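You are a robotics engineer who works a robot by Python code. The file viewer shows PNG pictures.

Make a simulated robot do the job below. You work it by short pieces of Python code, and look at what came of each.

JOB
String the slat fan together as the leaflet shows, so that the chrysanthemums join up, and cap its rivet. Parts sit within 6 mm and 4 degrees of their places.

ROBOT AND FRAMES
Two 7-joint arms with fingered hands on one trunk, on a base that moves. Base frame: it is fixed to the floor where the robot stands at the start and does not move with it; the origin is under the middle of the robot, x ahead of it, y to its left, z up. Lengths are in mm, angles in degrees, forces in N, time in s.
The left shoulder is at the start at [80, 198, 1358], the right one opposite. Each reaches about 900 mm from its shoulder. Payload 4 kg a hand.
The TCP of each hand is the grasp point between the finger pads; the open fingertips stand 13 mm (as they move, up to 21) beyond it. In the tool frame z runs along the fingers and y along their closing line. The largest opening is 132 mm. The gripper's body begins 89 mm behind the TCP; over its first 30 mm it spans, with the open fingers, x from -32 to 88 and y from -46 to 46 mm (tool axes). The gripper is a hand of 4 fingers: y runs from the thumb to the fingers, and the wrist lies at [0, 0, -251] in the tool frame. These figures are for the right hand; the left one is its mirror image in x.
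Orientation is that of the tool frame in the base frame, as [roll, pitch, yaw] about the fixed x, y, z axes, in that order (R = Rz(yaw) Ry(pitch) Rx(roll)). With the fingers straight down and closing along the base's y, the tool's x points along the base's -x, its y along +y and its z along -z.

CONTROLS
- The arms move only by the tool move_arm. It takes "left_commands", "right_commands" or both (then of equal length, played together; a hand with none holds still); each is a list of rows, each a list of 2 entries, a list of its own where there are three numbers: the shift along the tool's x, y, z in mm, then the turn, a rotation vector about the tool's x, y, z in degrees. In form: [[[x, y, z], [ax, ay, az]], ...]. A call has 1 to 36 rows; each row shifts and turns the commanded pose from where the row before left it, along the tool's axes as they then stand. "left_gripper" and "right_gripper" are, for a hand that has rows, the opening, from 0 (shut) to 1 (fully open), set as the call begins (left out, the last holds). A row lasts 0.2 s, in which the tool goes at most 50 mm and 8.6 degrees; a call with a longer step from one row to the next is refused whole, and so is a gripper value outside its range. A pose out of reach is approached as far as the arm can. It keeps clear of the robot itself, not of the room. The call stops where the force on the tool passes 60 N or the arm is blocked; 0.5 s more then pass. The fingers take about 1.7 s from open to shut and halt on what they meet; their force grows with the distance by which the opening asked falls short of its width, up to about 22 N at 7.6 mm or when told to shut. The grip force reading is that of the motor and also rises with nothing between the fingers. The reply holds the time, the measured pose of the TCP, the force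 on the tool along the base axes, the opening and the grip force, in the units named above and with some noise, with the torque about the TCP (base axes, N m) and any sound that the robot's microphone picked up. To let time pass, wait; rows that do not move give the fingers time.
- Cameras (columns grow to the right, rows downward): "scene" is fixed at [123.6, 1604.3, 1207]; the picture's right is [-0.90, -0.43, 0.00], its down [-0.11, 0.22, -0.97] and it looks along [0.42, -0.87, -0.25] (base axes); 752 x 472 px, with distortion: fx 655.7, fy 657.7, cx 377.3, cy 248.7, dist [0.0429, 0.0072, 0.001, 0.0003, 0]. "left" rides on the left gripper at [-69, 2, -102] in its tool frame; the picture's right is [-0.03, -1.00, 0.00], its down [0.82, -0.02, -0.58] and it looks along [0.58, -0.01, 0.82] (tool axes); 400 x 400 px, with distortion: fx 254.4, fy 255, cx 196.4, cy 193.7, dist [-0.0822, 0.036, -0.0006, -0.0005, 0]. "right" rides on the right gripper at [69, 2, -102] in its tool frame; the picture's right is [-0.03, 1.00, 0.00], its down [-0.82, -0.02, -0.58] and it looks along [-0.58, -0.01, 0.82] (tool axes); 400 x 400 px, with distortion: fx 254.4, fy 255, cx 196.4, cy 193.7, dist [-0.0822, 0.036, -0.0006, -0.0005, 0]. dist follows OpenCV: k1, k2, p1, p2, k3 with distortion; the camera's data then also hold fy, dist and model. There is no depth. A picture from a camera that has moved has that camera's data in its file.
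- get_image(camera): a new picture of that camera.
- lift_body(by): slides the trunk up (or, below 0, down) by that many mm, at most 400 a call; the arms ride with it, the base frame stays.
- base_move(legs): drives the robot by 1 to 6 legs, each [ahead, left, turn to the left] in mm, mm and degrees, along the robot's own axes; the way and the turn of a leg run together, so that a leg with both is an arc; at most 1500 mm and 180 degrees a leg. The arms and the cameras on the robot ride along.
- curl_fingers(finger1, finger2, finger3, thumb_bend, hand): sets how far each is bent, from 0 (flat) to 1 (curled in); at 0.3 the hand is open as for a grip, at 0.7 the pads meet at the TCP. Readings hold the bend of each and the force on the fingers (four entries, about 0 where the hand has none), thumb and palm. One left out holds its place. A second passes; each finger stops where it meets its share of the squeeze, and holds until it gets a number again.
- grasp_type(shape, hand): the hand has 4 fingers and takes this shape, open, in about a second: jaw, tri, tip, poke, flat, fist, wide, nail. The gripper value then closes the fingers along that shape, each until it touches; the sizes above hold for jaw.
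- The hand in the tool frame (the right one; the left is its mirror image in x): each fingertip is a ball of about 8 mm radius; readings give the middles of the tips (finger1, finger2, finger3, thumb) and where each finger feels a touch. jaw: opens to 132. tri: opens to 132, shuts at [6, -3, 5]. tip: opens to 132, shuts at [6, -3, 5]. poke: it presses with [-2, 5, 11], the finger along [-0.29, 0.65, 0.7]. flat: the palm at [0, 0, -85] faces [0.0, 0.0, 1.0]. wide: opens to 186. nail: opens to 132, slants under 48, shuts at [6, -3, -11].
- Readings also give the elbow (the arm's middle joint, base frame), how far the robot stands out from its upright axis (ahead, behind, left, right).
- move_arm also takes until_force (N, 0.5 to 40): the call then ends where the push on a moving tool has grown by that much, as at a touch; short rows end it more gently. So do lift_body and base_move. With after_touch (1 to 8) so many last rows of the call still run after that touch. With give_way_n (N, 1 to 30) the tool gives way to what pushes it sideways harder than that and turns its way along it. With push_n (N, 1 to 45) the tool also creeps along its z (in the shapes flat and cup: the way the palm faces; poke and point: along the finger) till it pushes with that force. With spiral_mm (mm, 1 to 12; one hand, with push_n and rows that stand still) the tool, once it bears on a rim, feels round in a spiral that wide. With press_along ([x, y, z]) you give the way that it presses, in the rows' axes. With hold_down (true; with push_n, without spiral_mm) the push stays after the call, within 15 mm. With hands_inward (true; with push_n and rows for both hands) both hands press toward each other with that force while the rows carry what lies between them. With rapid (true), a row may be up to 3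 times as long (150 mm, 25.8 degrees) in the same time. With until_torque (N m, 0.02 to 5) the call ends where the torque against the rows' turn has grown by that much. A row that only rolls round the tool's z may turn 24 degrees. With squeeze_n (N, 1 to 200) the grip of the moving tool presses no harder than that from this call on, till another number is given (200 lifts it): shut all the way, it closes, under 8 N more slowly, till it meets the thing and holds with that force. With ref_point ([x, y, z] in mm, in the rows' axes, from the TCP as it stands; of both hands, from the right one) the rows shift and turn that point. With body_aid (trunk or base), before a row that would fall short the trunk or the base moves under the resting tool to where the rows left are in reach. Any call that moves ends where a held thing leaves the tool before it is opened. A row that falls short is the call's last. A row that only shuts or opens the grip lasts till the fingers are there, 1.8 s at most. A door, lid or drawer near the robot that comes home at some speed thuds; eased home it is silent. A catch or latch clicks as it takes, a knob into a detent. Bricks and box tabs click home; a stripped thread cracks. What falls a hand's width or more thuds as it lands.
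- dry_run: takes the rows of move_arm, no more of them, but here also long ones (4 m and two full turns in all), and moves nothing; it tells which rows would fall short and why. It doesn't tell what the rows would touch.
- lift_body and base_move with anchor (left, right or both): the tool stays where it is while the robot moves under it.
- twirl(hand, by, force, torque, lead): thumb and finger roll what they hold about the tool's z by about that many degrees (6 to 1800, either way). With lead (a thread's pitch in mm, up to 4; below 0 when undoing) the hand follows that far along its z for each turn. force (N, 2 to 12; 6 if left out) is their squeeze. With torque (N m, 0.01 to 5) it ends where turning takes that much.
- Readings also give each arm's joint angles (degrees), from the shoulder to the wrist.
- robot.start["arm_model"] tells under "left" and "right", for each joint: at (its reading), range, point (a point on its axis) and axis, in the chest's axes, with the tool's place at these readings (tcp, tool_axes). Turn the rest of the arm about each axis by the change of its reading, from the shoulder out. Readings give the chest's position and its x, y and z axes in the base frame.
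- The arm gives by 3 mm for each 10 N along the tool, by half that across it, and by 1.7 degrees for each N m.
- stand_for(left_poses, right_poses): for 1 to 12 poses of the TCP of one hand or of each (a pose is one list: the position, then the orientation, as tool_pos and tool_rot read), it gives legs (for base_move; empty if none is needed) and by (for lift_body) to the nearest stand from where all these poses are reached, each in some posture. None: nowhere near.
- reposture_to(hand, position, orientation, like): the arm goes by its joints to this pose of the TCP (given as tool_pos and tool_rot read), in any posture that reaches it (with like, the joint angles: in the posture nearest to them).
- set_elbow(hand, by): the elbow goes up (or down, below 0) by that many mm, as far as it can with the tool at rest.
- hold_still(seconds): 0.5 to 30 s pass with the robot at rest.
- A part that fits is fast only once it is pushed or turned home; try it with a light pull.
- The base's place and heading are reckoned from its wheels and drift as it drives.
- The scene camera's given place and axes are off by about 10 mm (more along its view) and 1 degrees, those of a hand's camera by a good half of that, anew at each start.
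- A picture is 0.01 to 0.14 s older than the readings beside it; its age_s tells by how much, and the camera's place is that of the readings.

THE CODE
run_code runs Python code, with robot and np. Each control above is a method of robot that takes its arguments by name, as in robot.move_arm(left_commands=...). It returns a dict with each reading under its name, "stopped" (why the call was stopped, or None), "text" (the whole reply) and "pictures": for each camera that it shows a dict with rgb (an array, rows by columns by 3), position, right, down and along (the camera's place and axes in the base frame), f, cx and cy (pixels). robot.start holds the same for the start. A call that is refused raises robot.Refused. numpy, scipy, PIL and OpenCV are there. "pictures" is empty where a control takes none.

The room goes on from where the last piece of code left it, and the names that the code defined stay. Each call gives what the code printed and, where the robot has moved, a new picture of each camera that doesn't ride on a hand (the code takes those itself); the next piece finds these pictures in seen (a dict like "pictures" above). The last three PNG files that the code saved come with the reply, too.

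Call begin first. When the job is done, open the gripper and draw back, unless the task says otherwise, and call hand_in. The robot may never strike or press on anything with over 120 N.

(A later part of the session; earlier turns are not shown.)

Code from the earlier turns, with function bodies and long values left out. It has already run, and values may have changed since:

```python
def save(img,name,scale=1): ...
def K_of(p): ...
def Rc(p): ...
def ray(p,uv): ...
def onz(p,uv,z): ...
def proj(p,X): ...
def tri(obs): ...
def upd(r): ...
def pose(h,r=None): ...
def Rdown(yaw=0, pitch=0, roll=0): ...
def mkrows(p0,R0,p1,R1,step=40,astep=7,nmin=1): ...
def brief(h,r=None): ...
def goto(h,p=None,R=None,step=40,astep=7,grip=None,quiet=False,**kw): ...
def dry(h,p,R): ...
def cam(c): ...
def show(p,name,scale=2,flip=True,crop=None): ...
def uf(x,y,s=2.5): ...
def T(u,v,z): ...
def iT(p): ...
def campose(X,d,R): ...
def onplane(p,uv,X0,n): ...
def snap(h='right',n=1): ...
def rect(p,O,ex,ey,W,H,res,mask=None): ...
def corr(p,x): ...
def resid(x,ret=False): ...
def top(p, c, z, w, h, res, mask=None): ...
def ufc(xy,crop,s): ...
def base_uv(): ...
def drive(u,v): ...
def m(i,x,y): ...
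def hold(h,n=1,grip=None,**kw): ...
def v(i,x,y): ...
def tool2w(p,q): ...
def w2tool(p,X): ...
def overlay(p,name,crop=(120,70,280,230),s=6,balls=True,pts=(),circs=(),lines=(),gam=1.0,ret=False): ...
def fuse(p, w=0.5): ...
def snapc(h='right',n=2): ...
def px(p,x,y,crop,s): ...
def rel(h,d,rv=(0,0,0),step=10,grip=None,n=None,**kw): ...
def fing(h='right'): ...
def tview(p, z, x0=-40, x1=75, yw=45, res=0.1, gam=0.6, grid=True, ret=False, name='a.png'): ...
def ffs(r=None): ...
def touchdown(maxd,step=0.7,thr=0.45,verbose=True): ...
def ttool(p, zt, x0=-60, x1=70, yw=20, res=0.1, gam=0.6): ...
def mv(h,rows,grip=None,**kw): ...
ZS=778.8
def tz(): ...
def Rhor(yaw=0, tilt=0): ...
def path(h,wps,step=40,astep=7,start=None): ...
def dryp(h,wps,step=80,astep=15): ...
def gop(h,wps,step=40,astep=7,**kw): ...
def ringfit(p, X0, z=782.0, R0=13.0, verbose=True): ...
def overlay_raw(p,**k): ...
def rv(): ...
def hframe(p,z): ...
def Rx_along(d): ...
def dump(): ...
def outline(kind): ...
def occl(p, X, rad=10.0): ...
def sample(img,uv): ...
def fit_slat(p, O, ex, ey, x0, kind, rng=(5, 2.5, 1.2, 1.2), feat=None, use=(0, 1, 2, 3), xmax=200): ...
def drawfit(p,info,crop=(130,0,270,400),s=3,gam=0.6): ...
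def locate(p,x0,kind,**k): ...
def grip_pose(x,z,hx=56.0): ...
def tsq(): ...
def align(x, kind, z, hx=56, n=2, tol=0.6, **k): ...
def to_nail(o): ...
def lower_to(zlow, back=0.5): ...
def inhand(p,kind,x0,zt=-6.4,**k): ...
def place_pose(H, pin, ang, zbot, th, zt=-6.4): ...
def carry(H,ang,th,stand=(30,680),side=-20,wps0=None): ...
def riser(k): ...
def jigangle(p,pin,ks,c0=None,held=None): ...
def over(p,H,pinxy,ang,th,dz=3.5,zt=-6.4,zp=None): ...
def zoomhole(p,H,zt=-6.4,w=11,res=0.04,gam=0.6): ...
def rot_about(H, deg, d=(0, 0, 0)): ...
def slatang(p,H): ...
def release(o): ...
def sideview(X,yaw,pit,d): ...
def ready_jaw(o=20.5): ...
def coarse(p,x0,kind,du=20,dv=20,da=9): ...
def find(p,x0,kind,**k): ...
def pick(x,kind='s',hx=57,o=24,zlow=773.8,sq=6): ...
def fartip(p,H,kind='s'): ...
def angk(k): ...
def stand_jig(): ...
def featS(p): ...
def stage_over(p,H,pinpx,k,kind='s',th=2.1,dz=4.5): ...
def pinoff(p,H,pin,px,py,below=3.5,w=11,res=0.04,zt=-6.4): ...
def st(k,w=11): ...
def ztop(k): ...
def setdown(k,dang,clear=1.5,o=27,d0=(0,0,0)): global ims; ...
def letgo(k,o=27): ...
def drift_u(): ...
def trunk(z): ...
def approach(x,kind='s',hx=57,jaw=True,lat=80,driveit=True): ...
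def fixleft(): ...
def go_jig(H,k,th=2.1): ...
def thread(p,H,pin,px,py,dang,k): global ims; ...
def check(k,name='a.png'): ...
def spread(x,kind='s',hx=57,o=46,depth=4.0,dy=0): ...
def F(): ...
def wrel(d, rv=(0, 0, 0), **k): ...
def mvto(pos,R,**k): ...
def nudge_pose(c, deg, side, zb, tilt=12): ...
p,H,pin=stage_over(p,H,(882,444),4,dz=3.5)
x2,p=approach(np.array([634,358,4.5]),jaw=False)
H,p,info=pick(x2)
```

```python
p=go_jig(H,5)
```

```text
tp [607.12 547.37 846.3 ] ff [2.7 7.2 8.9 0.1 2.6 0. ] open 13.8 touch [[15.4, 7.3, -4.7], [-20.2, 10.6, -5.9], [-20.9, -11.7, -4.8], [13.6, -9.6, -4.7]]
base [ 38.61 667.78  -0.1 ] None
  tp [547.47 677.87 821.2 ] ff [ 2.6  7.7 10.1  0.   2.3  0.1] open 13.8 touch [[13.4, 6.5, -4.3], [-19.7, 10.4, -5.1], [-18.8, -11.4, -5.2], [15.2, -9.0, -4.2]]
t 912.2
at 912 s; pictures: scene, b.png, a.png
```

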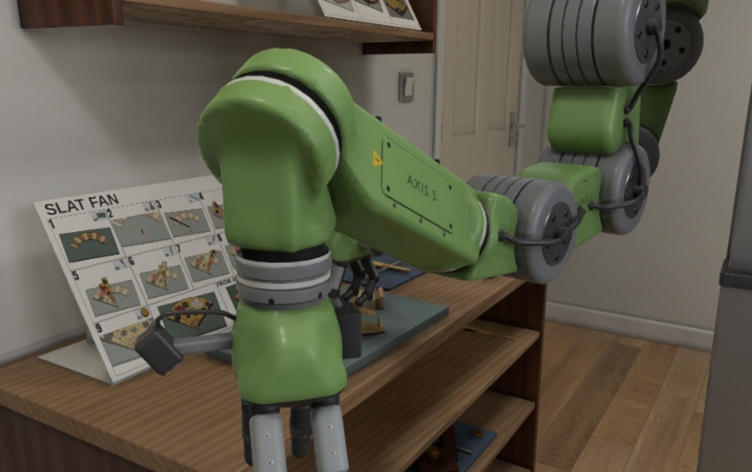

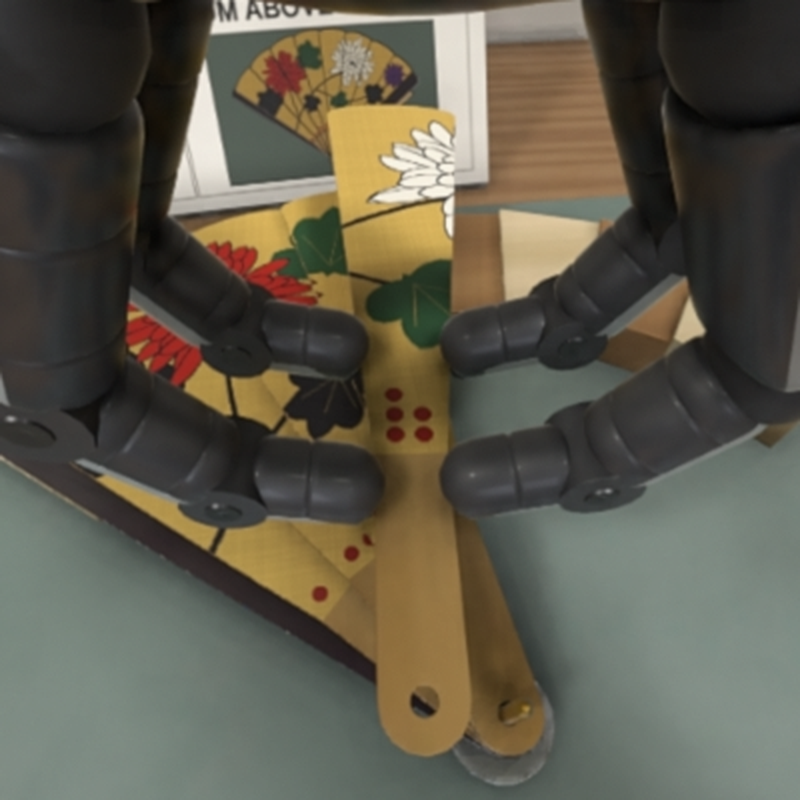

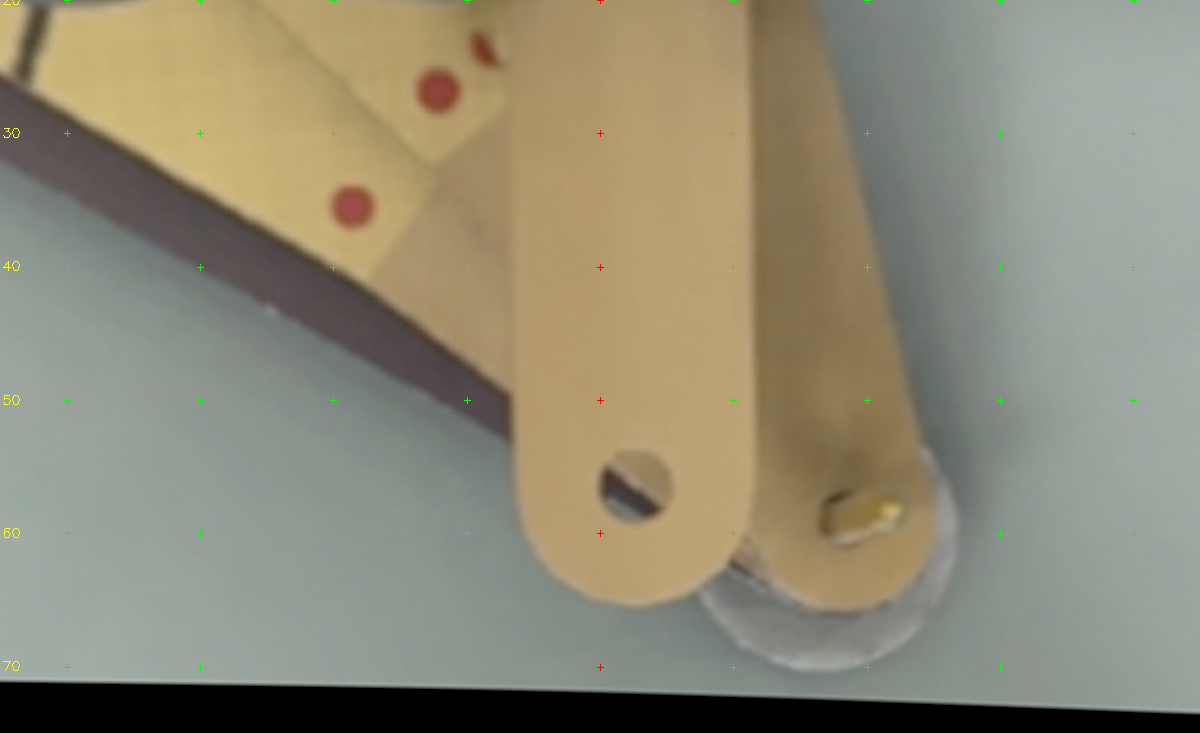

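```python
p,H,pin=stage_over(p,H,(890,509),5,dz=3.5)
```

```text
in hand [ 57.71  -2.15 179.01] n 88 39 rms 0.06 dw [-0.16  0.12  0.18]
move [  0.46 -19.52   8.49] [-0.25 -0.19 -0.08]
  tp [544.21 658.43 812.6 ] ff [ 2.6  7.9 10.3  0.   2.3  0. ] open 13.8 touch [[14.1, 6.8, -4.0], [-20.0, 10.0, -5.6], [-19.1, -12.6, -4.7], [15.3, -9.6, -3.4]]
slat -9.42 jig [(6, 17, np.float64(-2.3), np.float64(2.9)), (7, 11, np.float64(-3.35), np.float64(3.7))] pin in tool [58.73 -2.22 -0.52] t 914.5
at 915 s; pictures: scene, a.png, b.png
```

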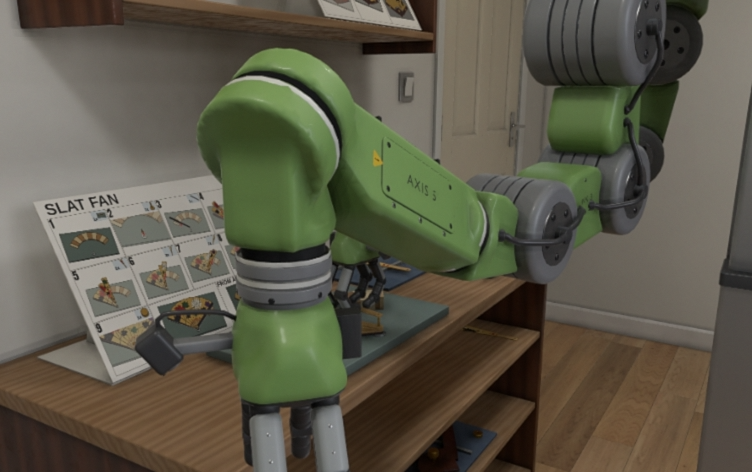

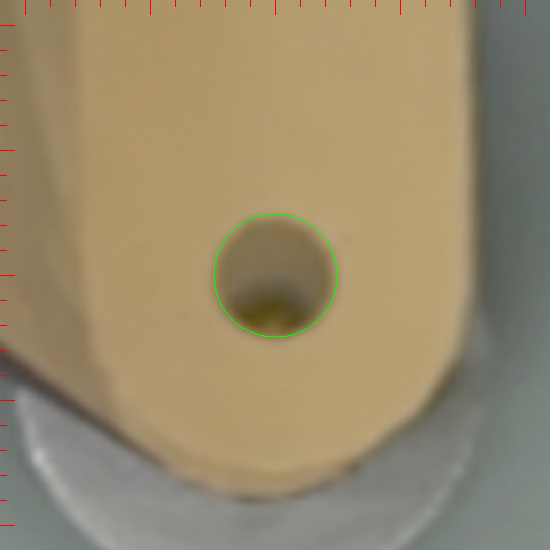

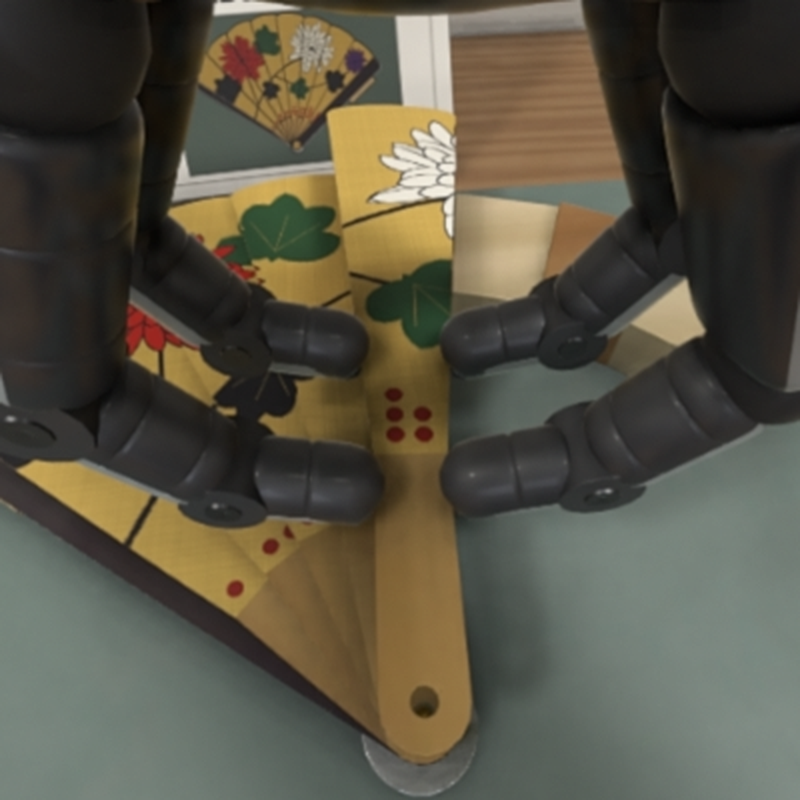

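```python
p=thread(p,H,pin,272,333,0.4,5)
```

```text
pin offset [ 1.64 -0.19]
  tp [543.56 659.66 807.1 ] ff [ 2.4  8.  10.4  0.   2.3  0. ] open 13.8 touch [[13.8, 6.5, -3.7], [-18.8, 10.7, -4.9], [-19.7, -12.0, -3.9], [14.6, -8.5, -4.1]]
slat -8.89 jig [(6, 17, -3.25, 4.8), (7, 13, -3.1, 3.3)] pin [57.57 -2.52 -5.56] F [-0.1, 0.22, -0.37] t 916.5
  tp [543.51 658.44 802.1 ] ff [ 2.6  8.  10.3  0.   2.3  0. ] open 13.8 touch [[14.6, 7.6, -3.9], [-19.0, 9.6, -5.4], [-19.2, -12.1, -3.6], [15.6, -9.4, -4.5]]
slat -8.92 jig [(6, 17, -3.45, 5.7), (7, 16, -3.3, 3.4)] pin [ 57.41  -1.89 -11.  ] F [0.03, 0.14, -0.06] t 918.1
at 918 s; pictures: scene, a.png, b.png
```

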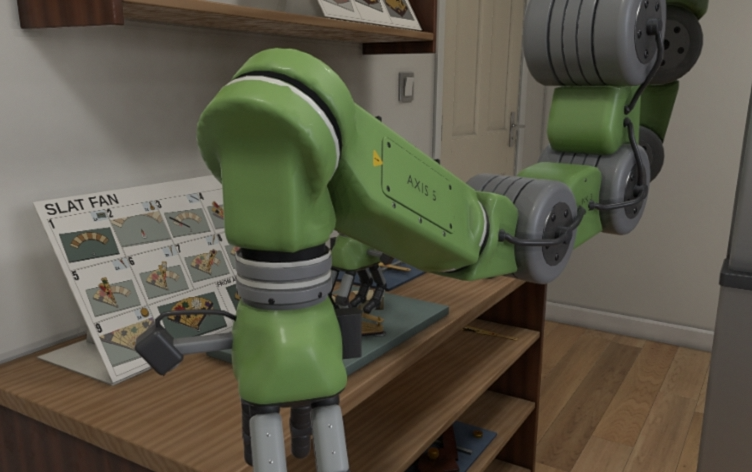

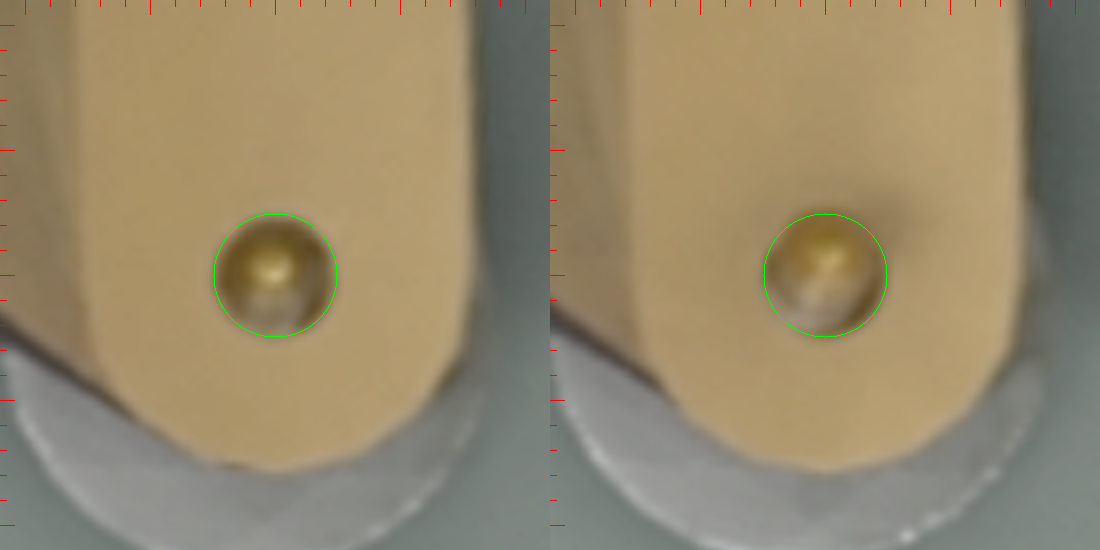

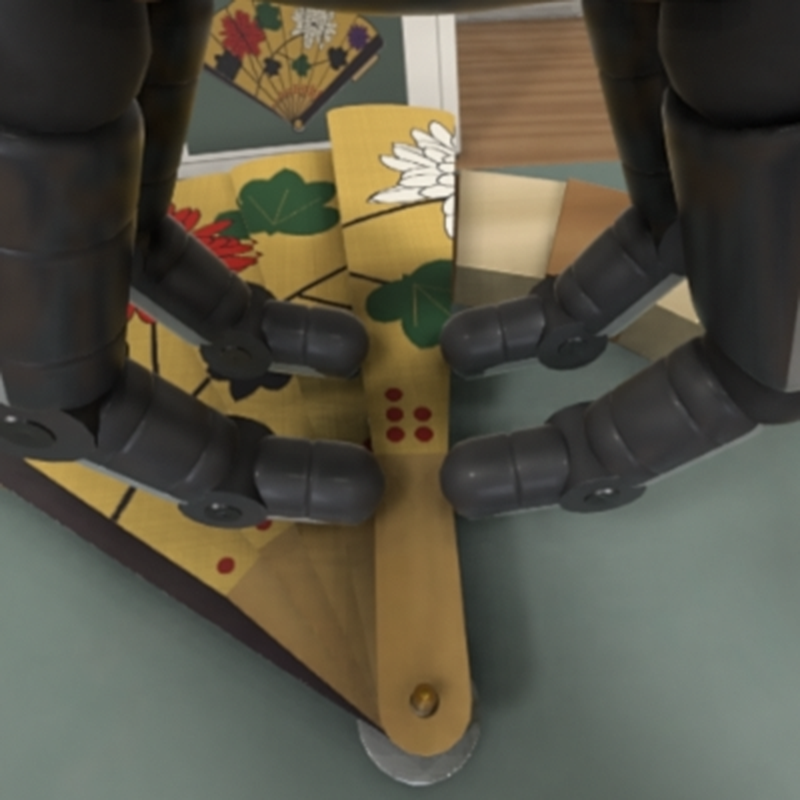

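```python
p=setdown(5,-0.35,clear=2.2,d0=(0,0,0));p=letgo(5)
```

```text
tp [543.36 658.83 797.6 ] ff [ 2.5  8.2 10.5  0.1  2.3  0. ] open 13.8 touch [[14.9, 7.3, -4.6], [-19.1, 9.9, -5.0], [-19.7, -11.9, -4.0], [14.4, -9.9, -3.9]]
slat -8.89 jig [(6, 17, -3.25, 6.0), (7, 17, -3.1, 3.3)] pin [ 57.7   -1.79 -15.63] F [0.1, 0.09, -0.05] t 920.6
  tp [542.99 658.58 794.3 ] ff [3.1 8.4 9.7 0.  2.6 0. ] open 13.5 touch [[15.2, 7.5, -4.2], [-19.7, 11.2, -5.3], [-19.0, -10.8, -5.3], [15.1, -8.6, -4.9]]
slat -8.9 jig [(6, 17, -3.4, 8.2), (7, 17, -3.35, 3.5)] pin [ 56.71  -1.7  -18.4 ] F [0.16, -0.34, -0.44] t 922.3
  tp [542.99 658.58 794.4 ] ff [0.  0.1 0.  0.  0.  0.1] open 25.9 touch None
  tp [542.99 658.58 794.4 ] ff [0.  0.1 0.  0.1 0.  0. ] open 25.9 touch None
slat -8.9 jig [(6, 17, -3.45, 7.7), (7, 17, -3.35, 3.5)] pin [ 56.72  -1.66 -18.34] F [-0.16, -0.04, 0.15] t 925.2
at 928 s; pictures: scene, b.png, a.png
```

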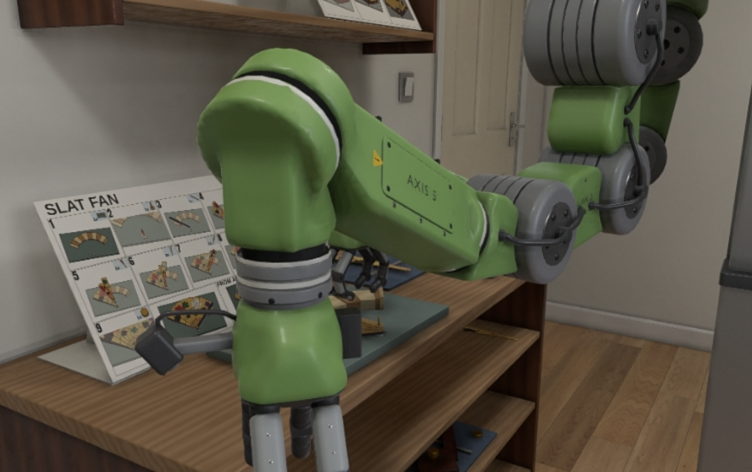

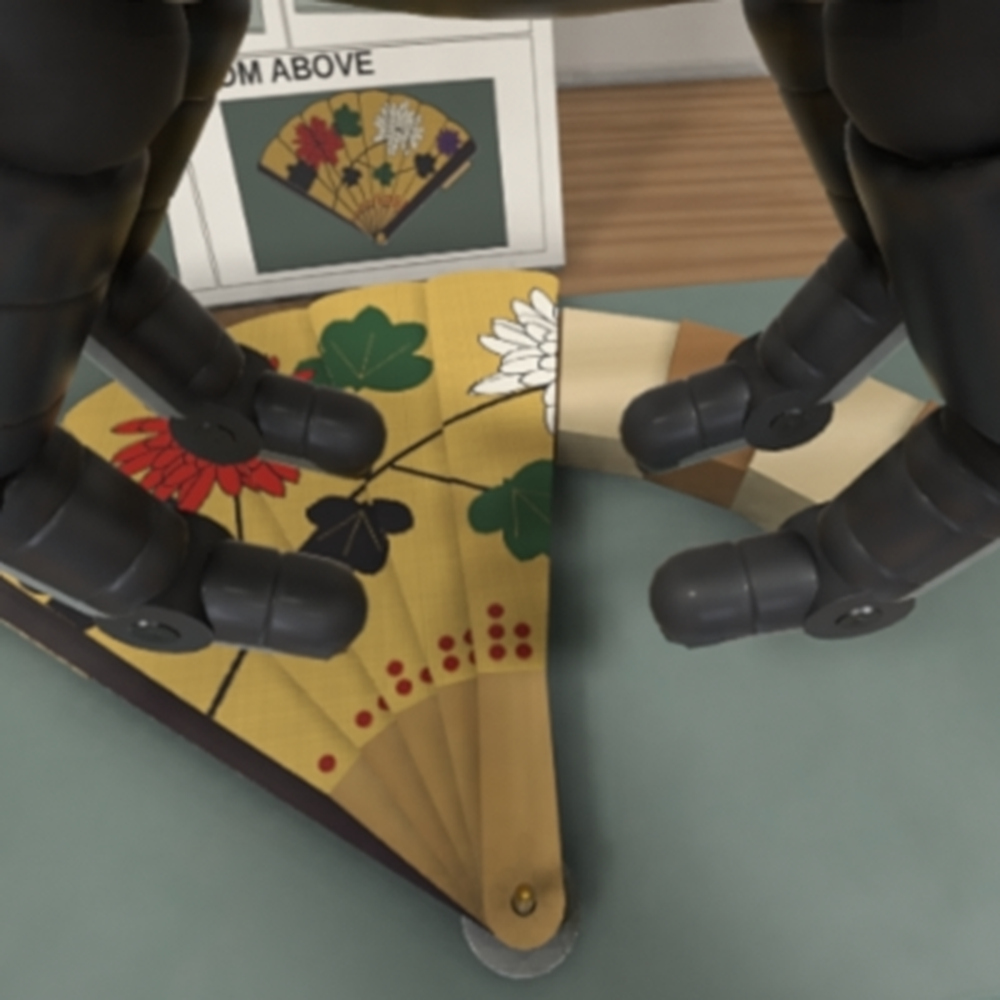

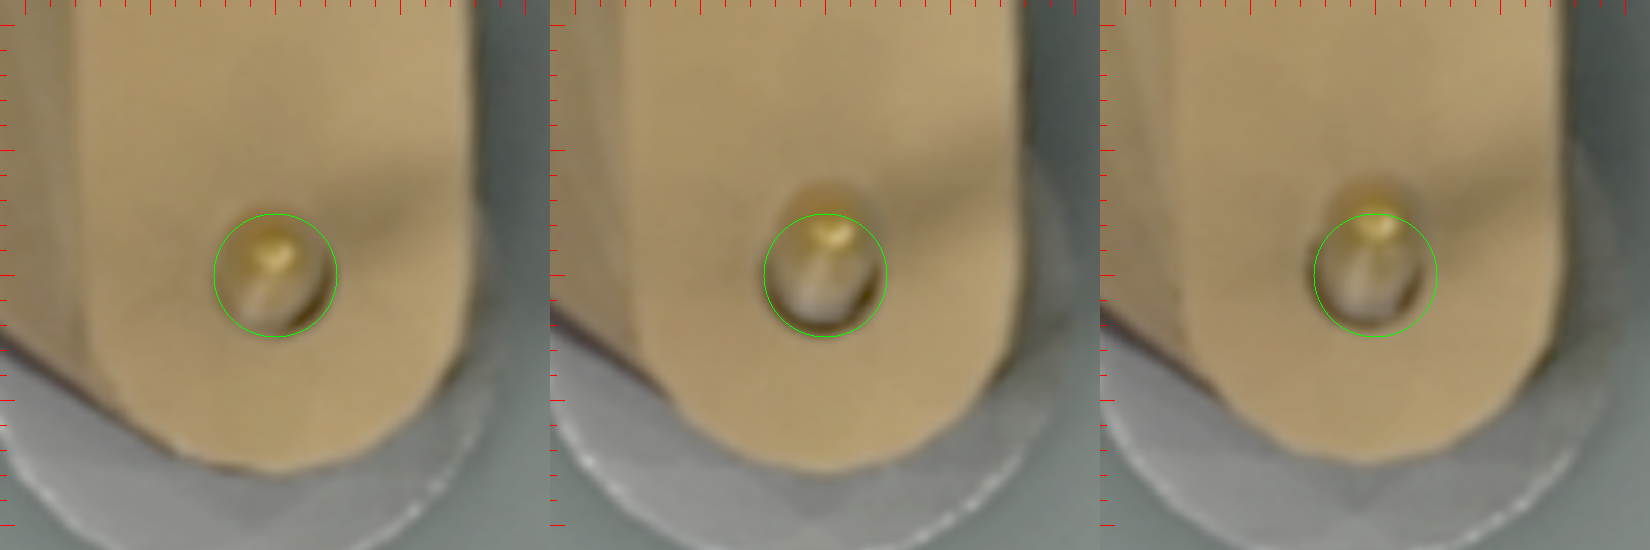

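```python
JC=-3.3
q=check(5);show(q,'b.png',2.5)
```

```text
tcp [583.   634.84 847.17]
jig [(6, 17, np.float64(-3.15), np.float64(6.0)), (7, 17, np.float64(-3.05), np.float64(3.0)), (8, 7, np.float64(-3.2), np.float64(5.9))]
at 931 s; pictures: scene, a.png, b.png
```

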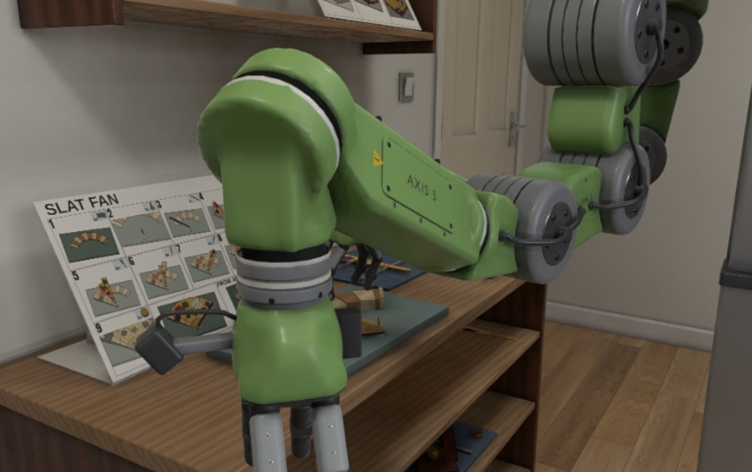

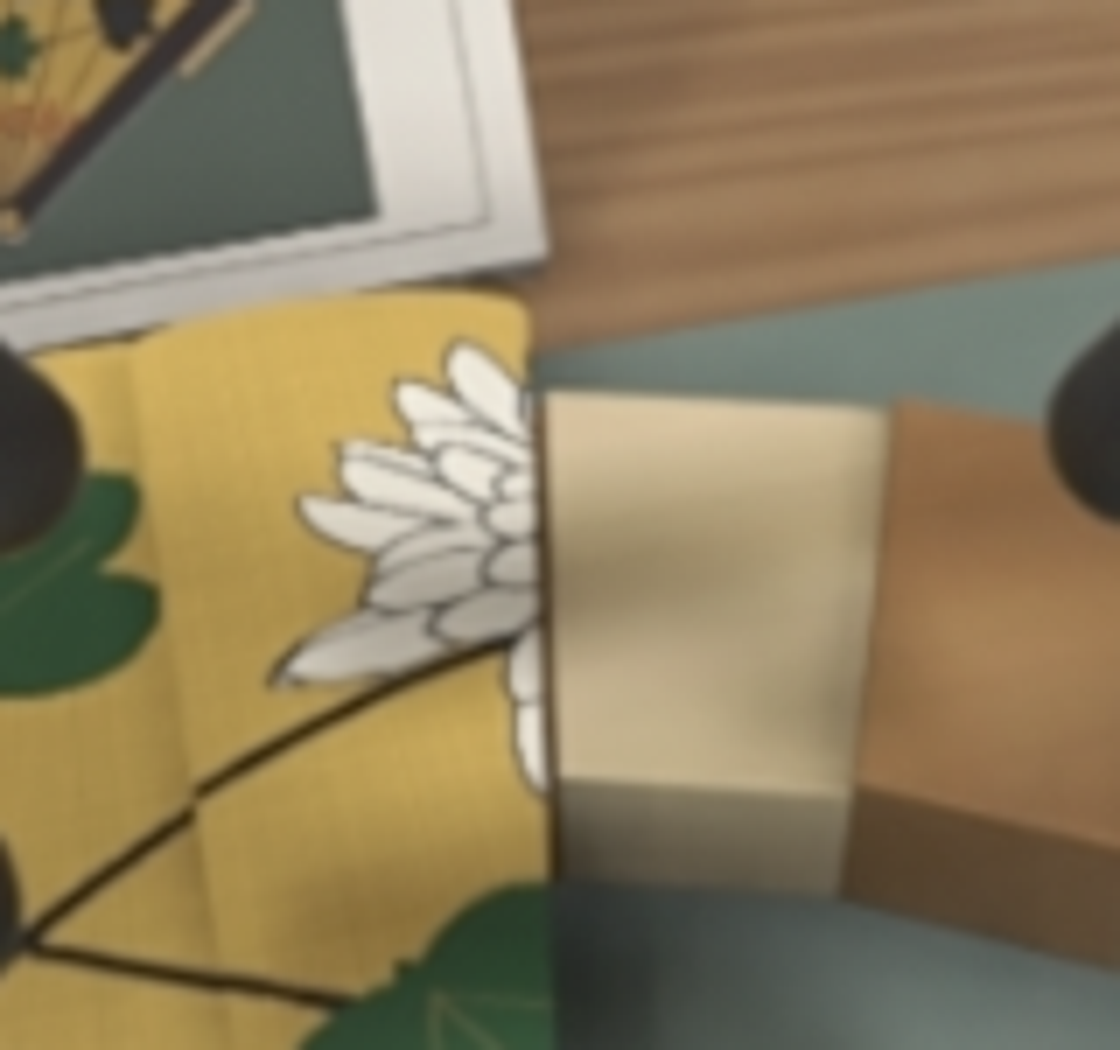

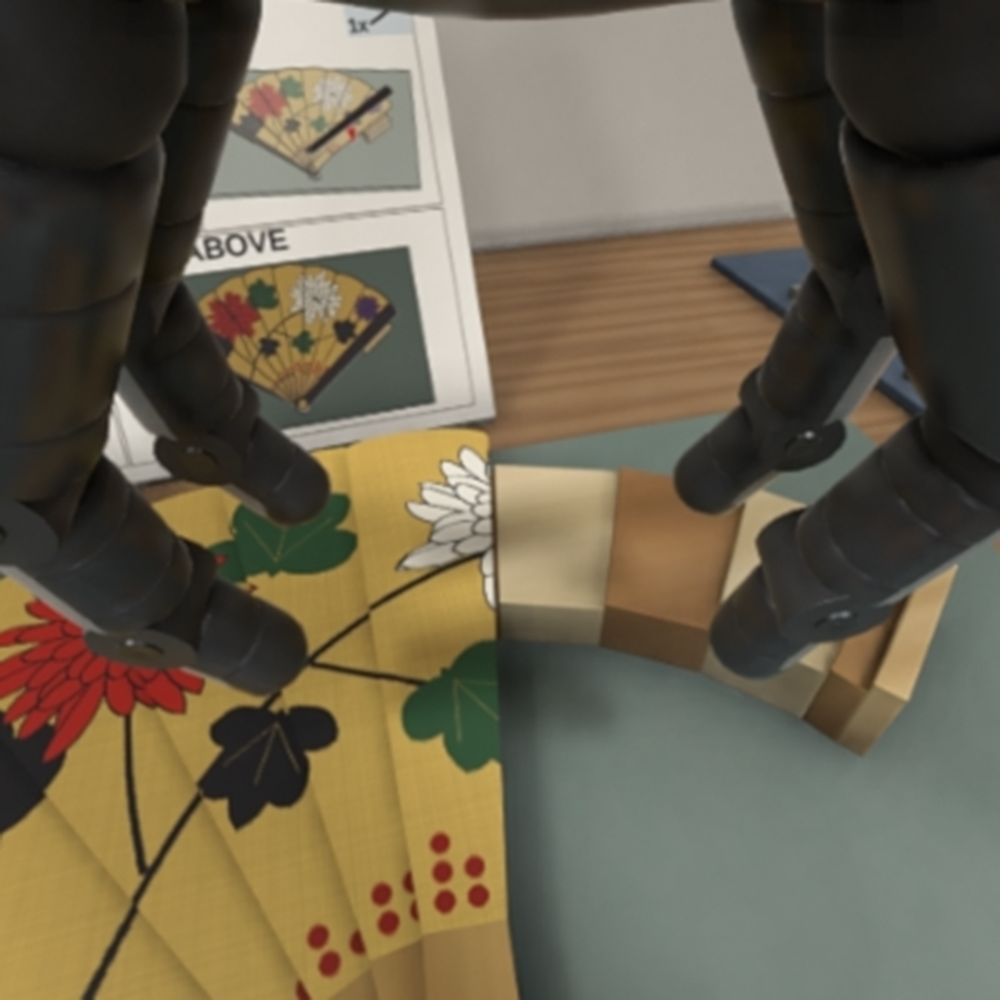

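```python
PT=pin.copy();JC=-3.15
x2,p=approach(np.array([842,22,184.]),jaw=False);fixleft()
if p is not None: tview(p,ZS,x0=-170,x1=72,yw=120,res=0.25,gam=0.8,name='c.png')
```

```text
base [122.65 139.99  -0.8 ] None
chest 1210.3 left z 867.8
coarse [838.5  15.  182.5]
fit [837.08  14.85 182.63] n 129 39 rms 0.07 dw [0.1  0.22 0.15]
[-7.8, 41.3, 34.8, 18.8, 141.4, 116.1, -125.3] [138.1, 126.9, 1210.5]
left z 919.4
at 945 s; pictures: scene, a.png, c.png
```

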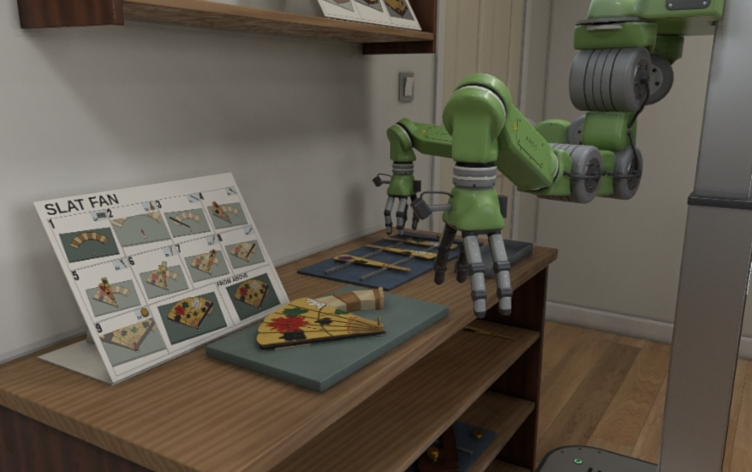

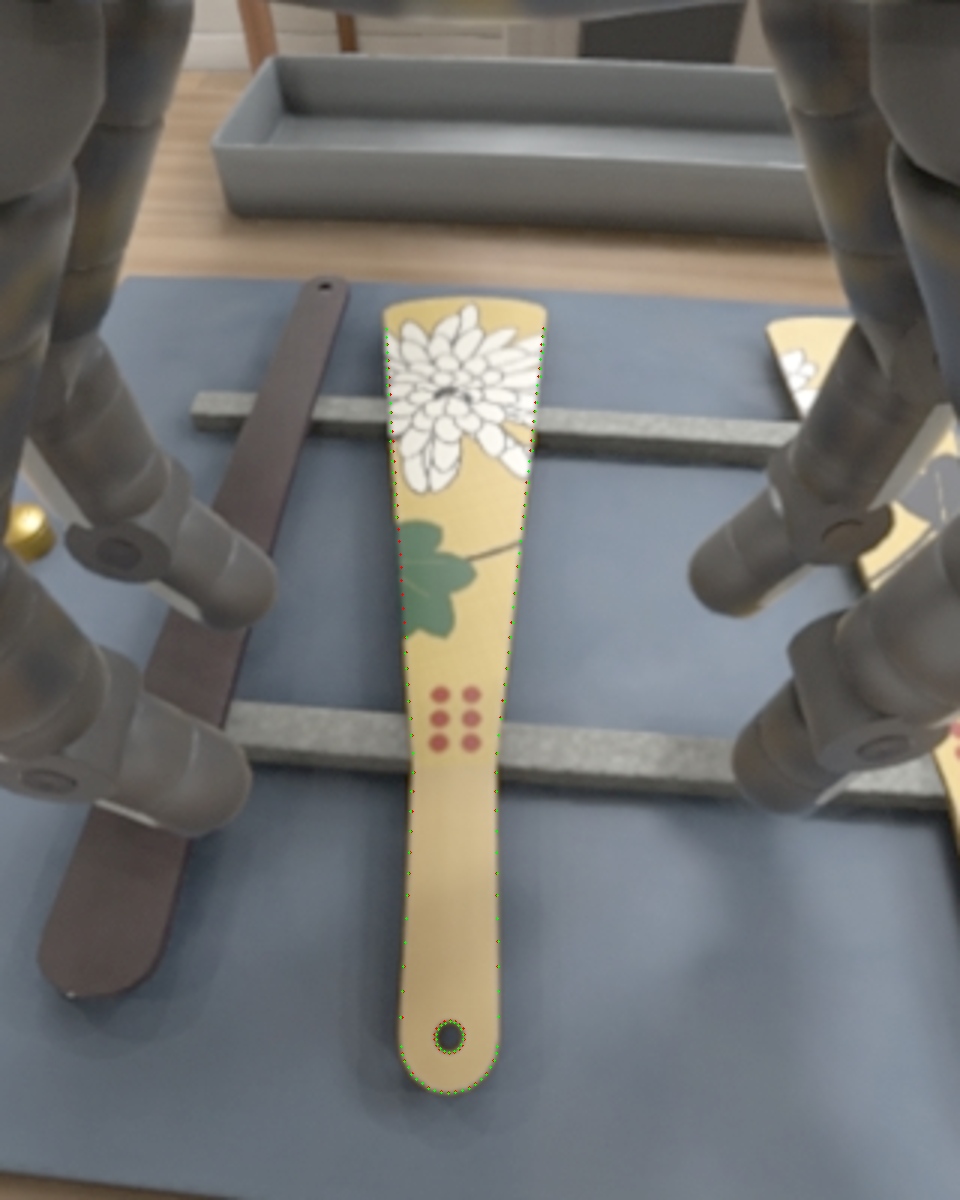

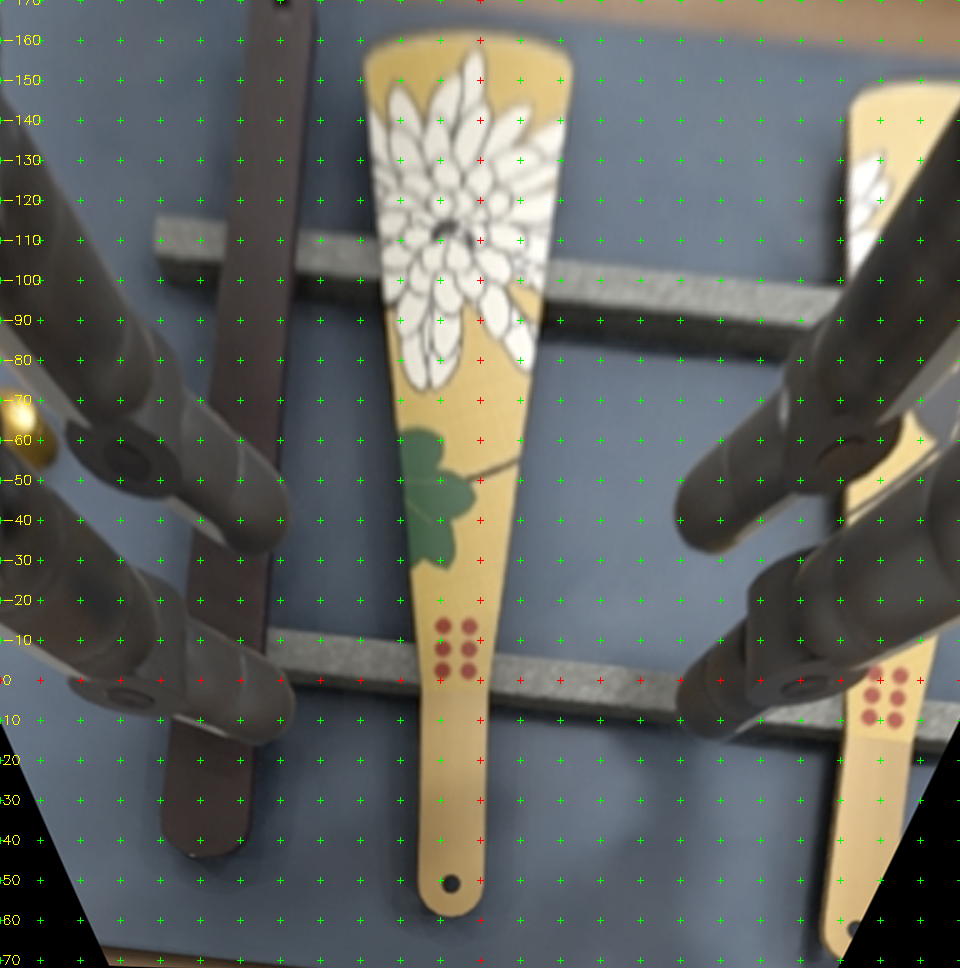

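```python
H,p,info=pick(x2)
save(drawfit(p,info,crop=(40,0,360,400)),'a.png')
```

```text
fit [837.09  14.87 182.63] n 124 39 rms 0.07 dw [0.1  0.2  0.15]
  corr [-6.07  6.74 30.84] [-0.1  -0.15  1.21]
fit [837.37  15.03 182.63] n 125 39 rms 0.04 dw [0.04 0.15 0.19]
  corr [ 0.64 -1.63 -2.  ] [ 0.06 -0.09  0.2 ]
fit [836.57  15.63 182.63] n 125 39 rms 0.05 dw [0.03 0.15 0.2 ]
  corr [ 0.44 -0.05 -0.49] [ 0.16 -0.11 -0.31]
  lowered to 773.8 hit False
  tp [781.21  13.2  771.7 ] ff [0.1 0.  0.1 0.  0.1 0.2] open 23.9 touch None
  z 771.4209047305926
fit [837.67  15.33 182.61] n 125 39 rms 0.06 dw [0.02 0.17 0.19]
  slat in tool [57.07 -0.39 -7.31]
  tp [780.48  13.42 771.2 ] ff [4.5 4.9 6.  0.  2.5 0. ] open 14.0 touch [[18.0, 7.1, -4.9], [-20.2, 11.5, -4.5], [-18.5, -10.7, -5.5], [20.8, -9.5, -5.7]]
t 960.1
  tp [780.64  12.13 782.4 ] ff [4.4 4.8 6.4 0.  2.5 0. ] open 13.8 touch [[16.6, 7.2, -4.8], [-20.2, 10.5, -5.2], [-19.0, -10.2, -4.4], [20.9, -9.5, -5.1]]
in hand [ 56.75  -2.96 178.23] n 110 39 rms 0.05 dw [-0.02  0.13  0.2 ]
at 962 s; pictures: scene, a.png
```

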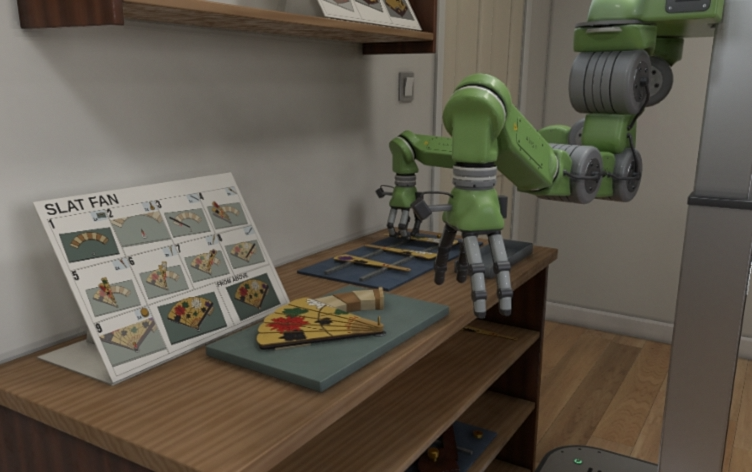

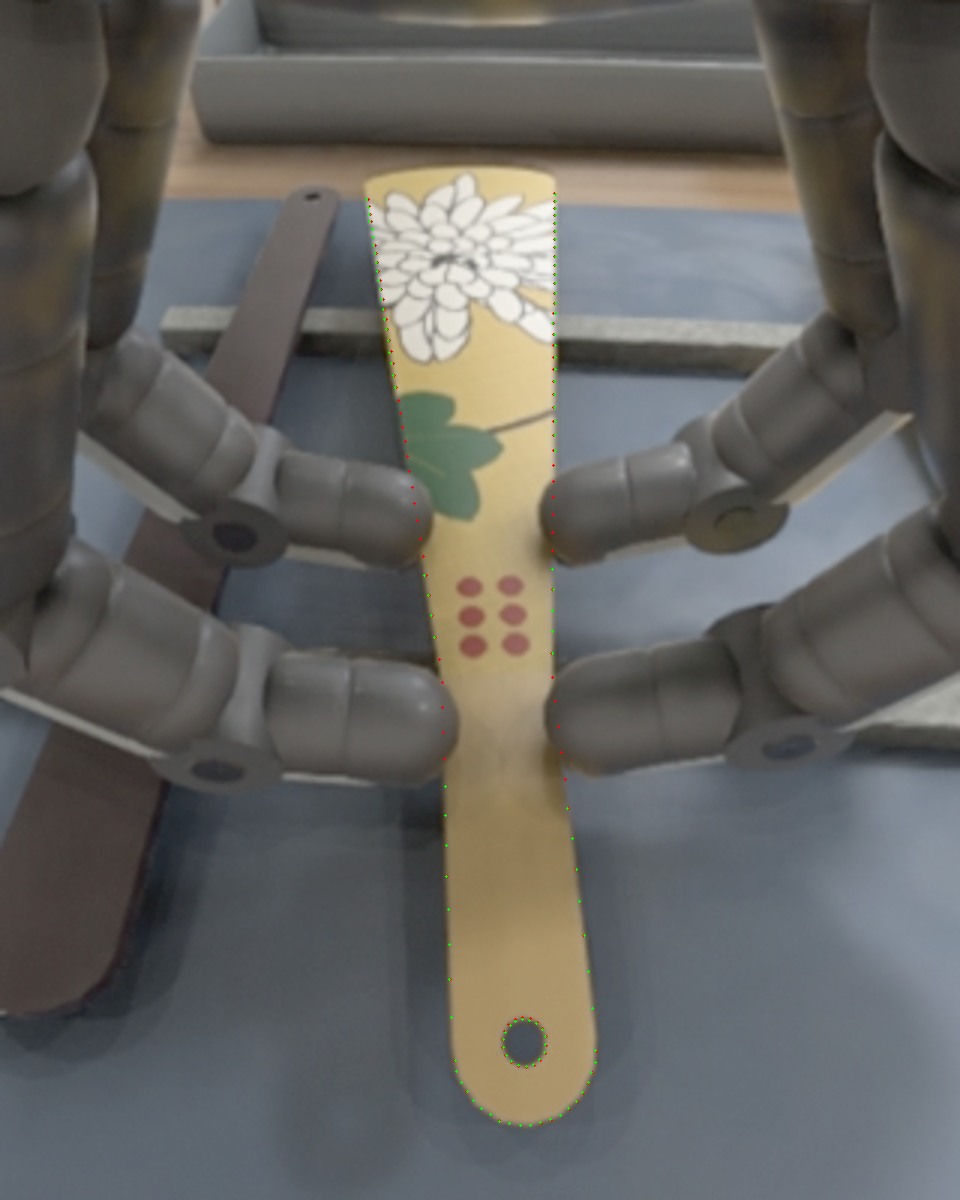

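```python
p=go_jig(H,6)
```

```text
tp [629.71 116.41 847.9 ] ff [4.1 8.8 7.  0.1 1.8 0. ] open 13.4 touch [[19.0, 7.2, -5.2], [-17.1, 10.0, -5.5], [-20.0, -10.7, -4.5], [22.4, -9.3, -3.9]]
base [ 26.4  672.03  -1.  ] None
  tp [549.65 667.46 819.7 ] ff [4.7 8.3 7.8 0.  2.2 0. ] open 13.5 touch [[18.7, 5.2, -5.6], [-18.2, 10.3, -5.9], [-20.8, -11.0, -4.6], [20.9, -9.8, -4.2]]
t 973.9
at 974 s; pictures: scene, b.png, a.png
```

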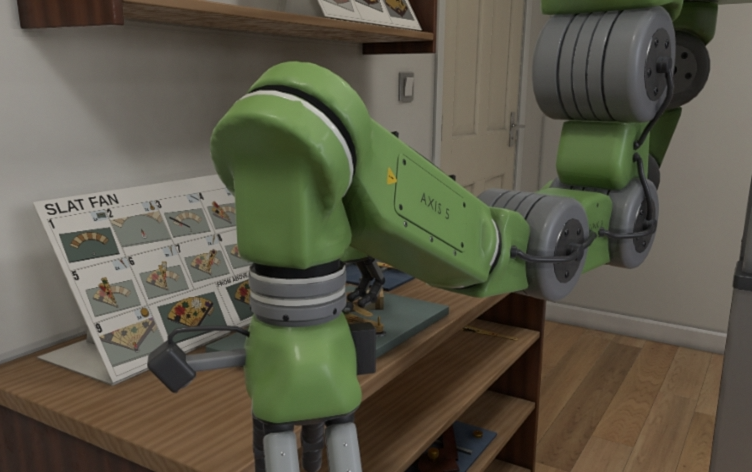

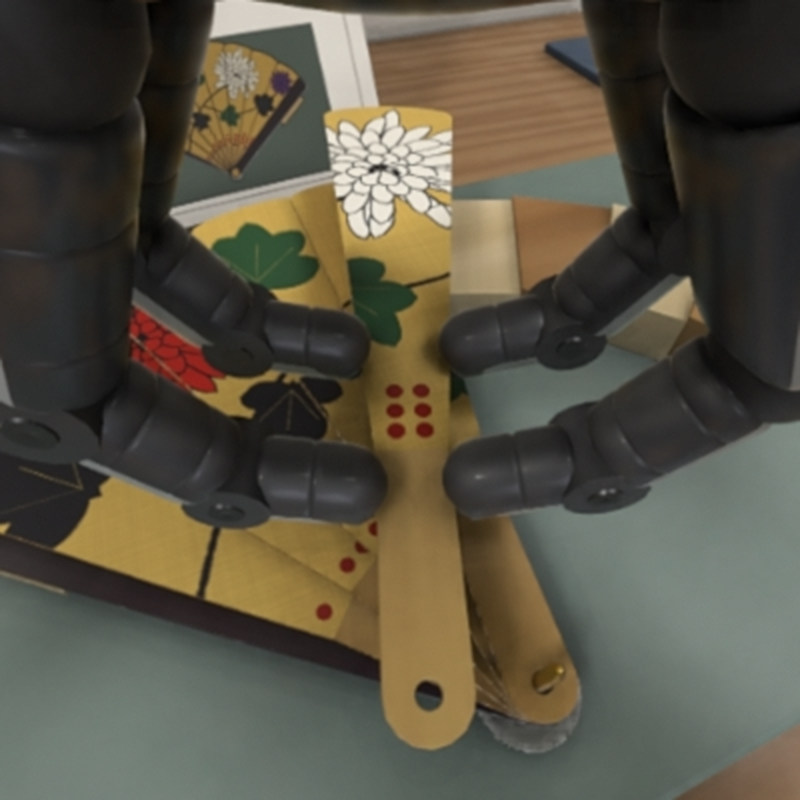

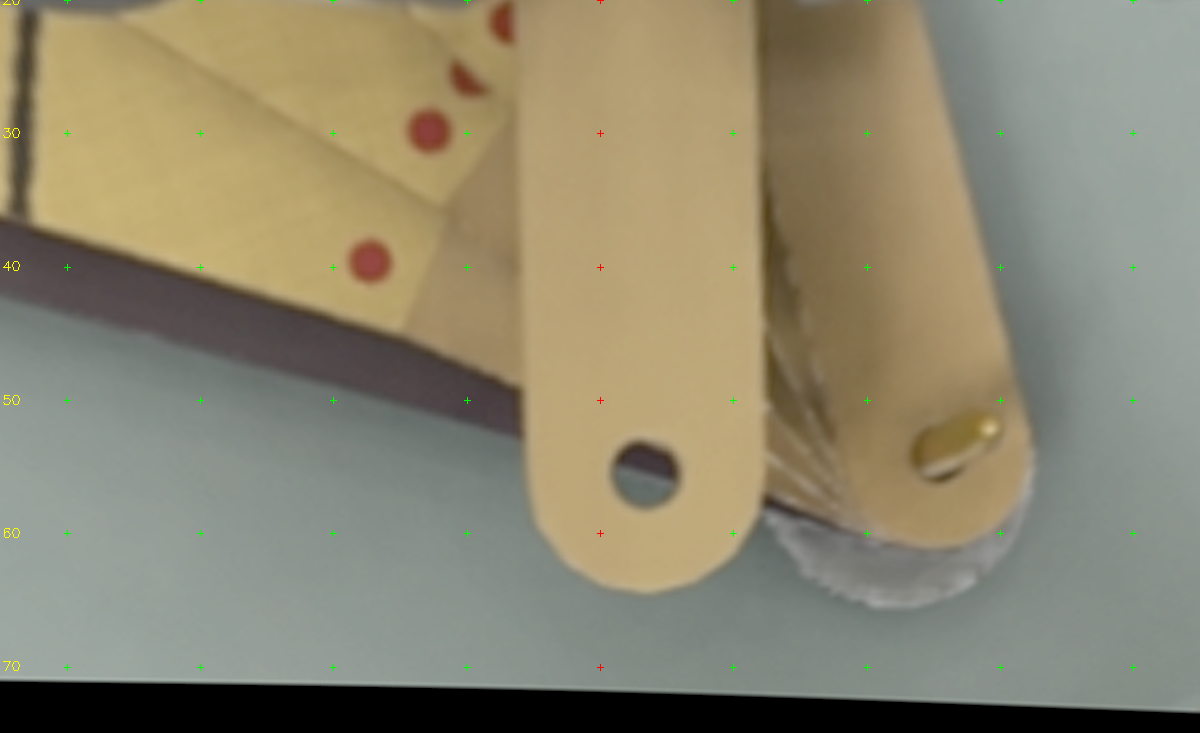

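```python
p,H,pin=stage_over(p,H,(991,426),6,dz=3.5)
```

```text
in hand [ 56.85  -2.9  178.45] n 73 39 rms 0.05 dw [-0.17  0.23  0.24]
move [ -4.88 -26.05   7.3 ] [-0.1   0.11 -0.38]
  tp [543.93 640.26 812.4 ] ff [5.1 8.5 7.9 0.  2.9 0. ] open 13.5 touch [[18.8, 6.7, -5.3], [-17.7, 9.2, -4.5], [-19.6, -10.9, -5.3], [22.1, -8.8, -3.8]]
slat -22.27 jig [(7, 17, np.float64(-3.4), np.float64(6.0)), (8, 13, np.float64(-3.8), np.float64(6.2))] pin in tool [57.83 -2.02 -0.55] t 976.1
at 976 s; pictures: scene, a.png, b.png
```

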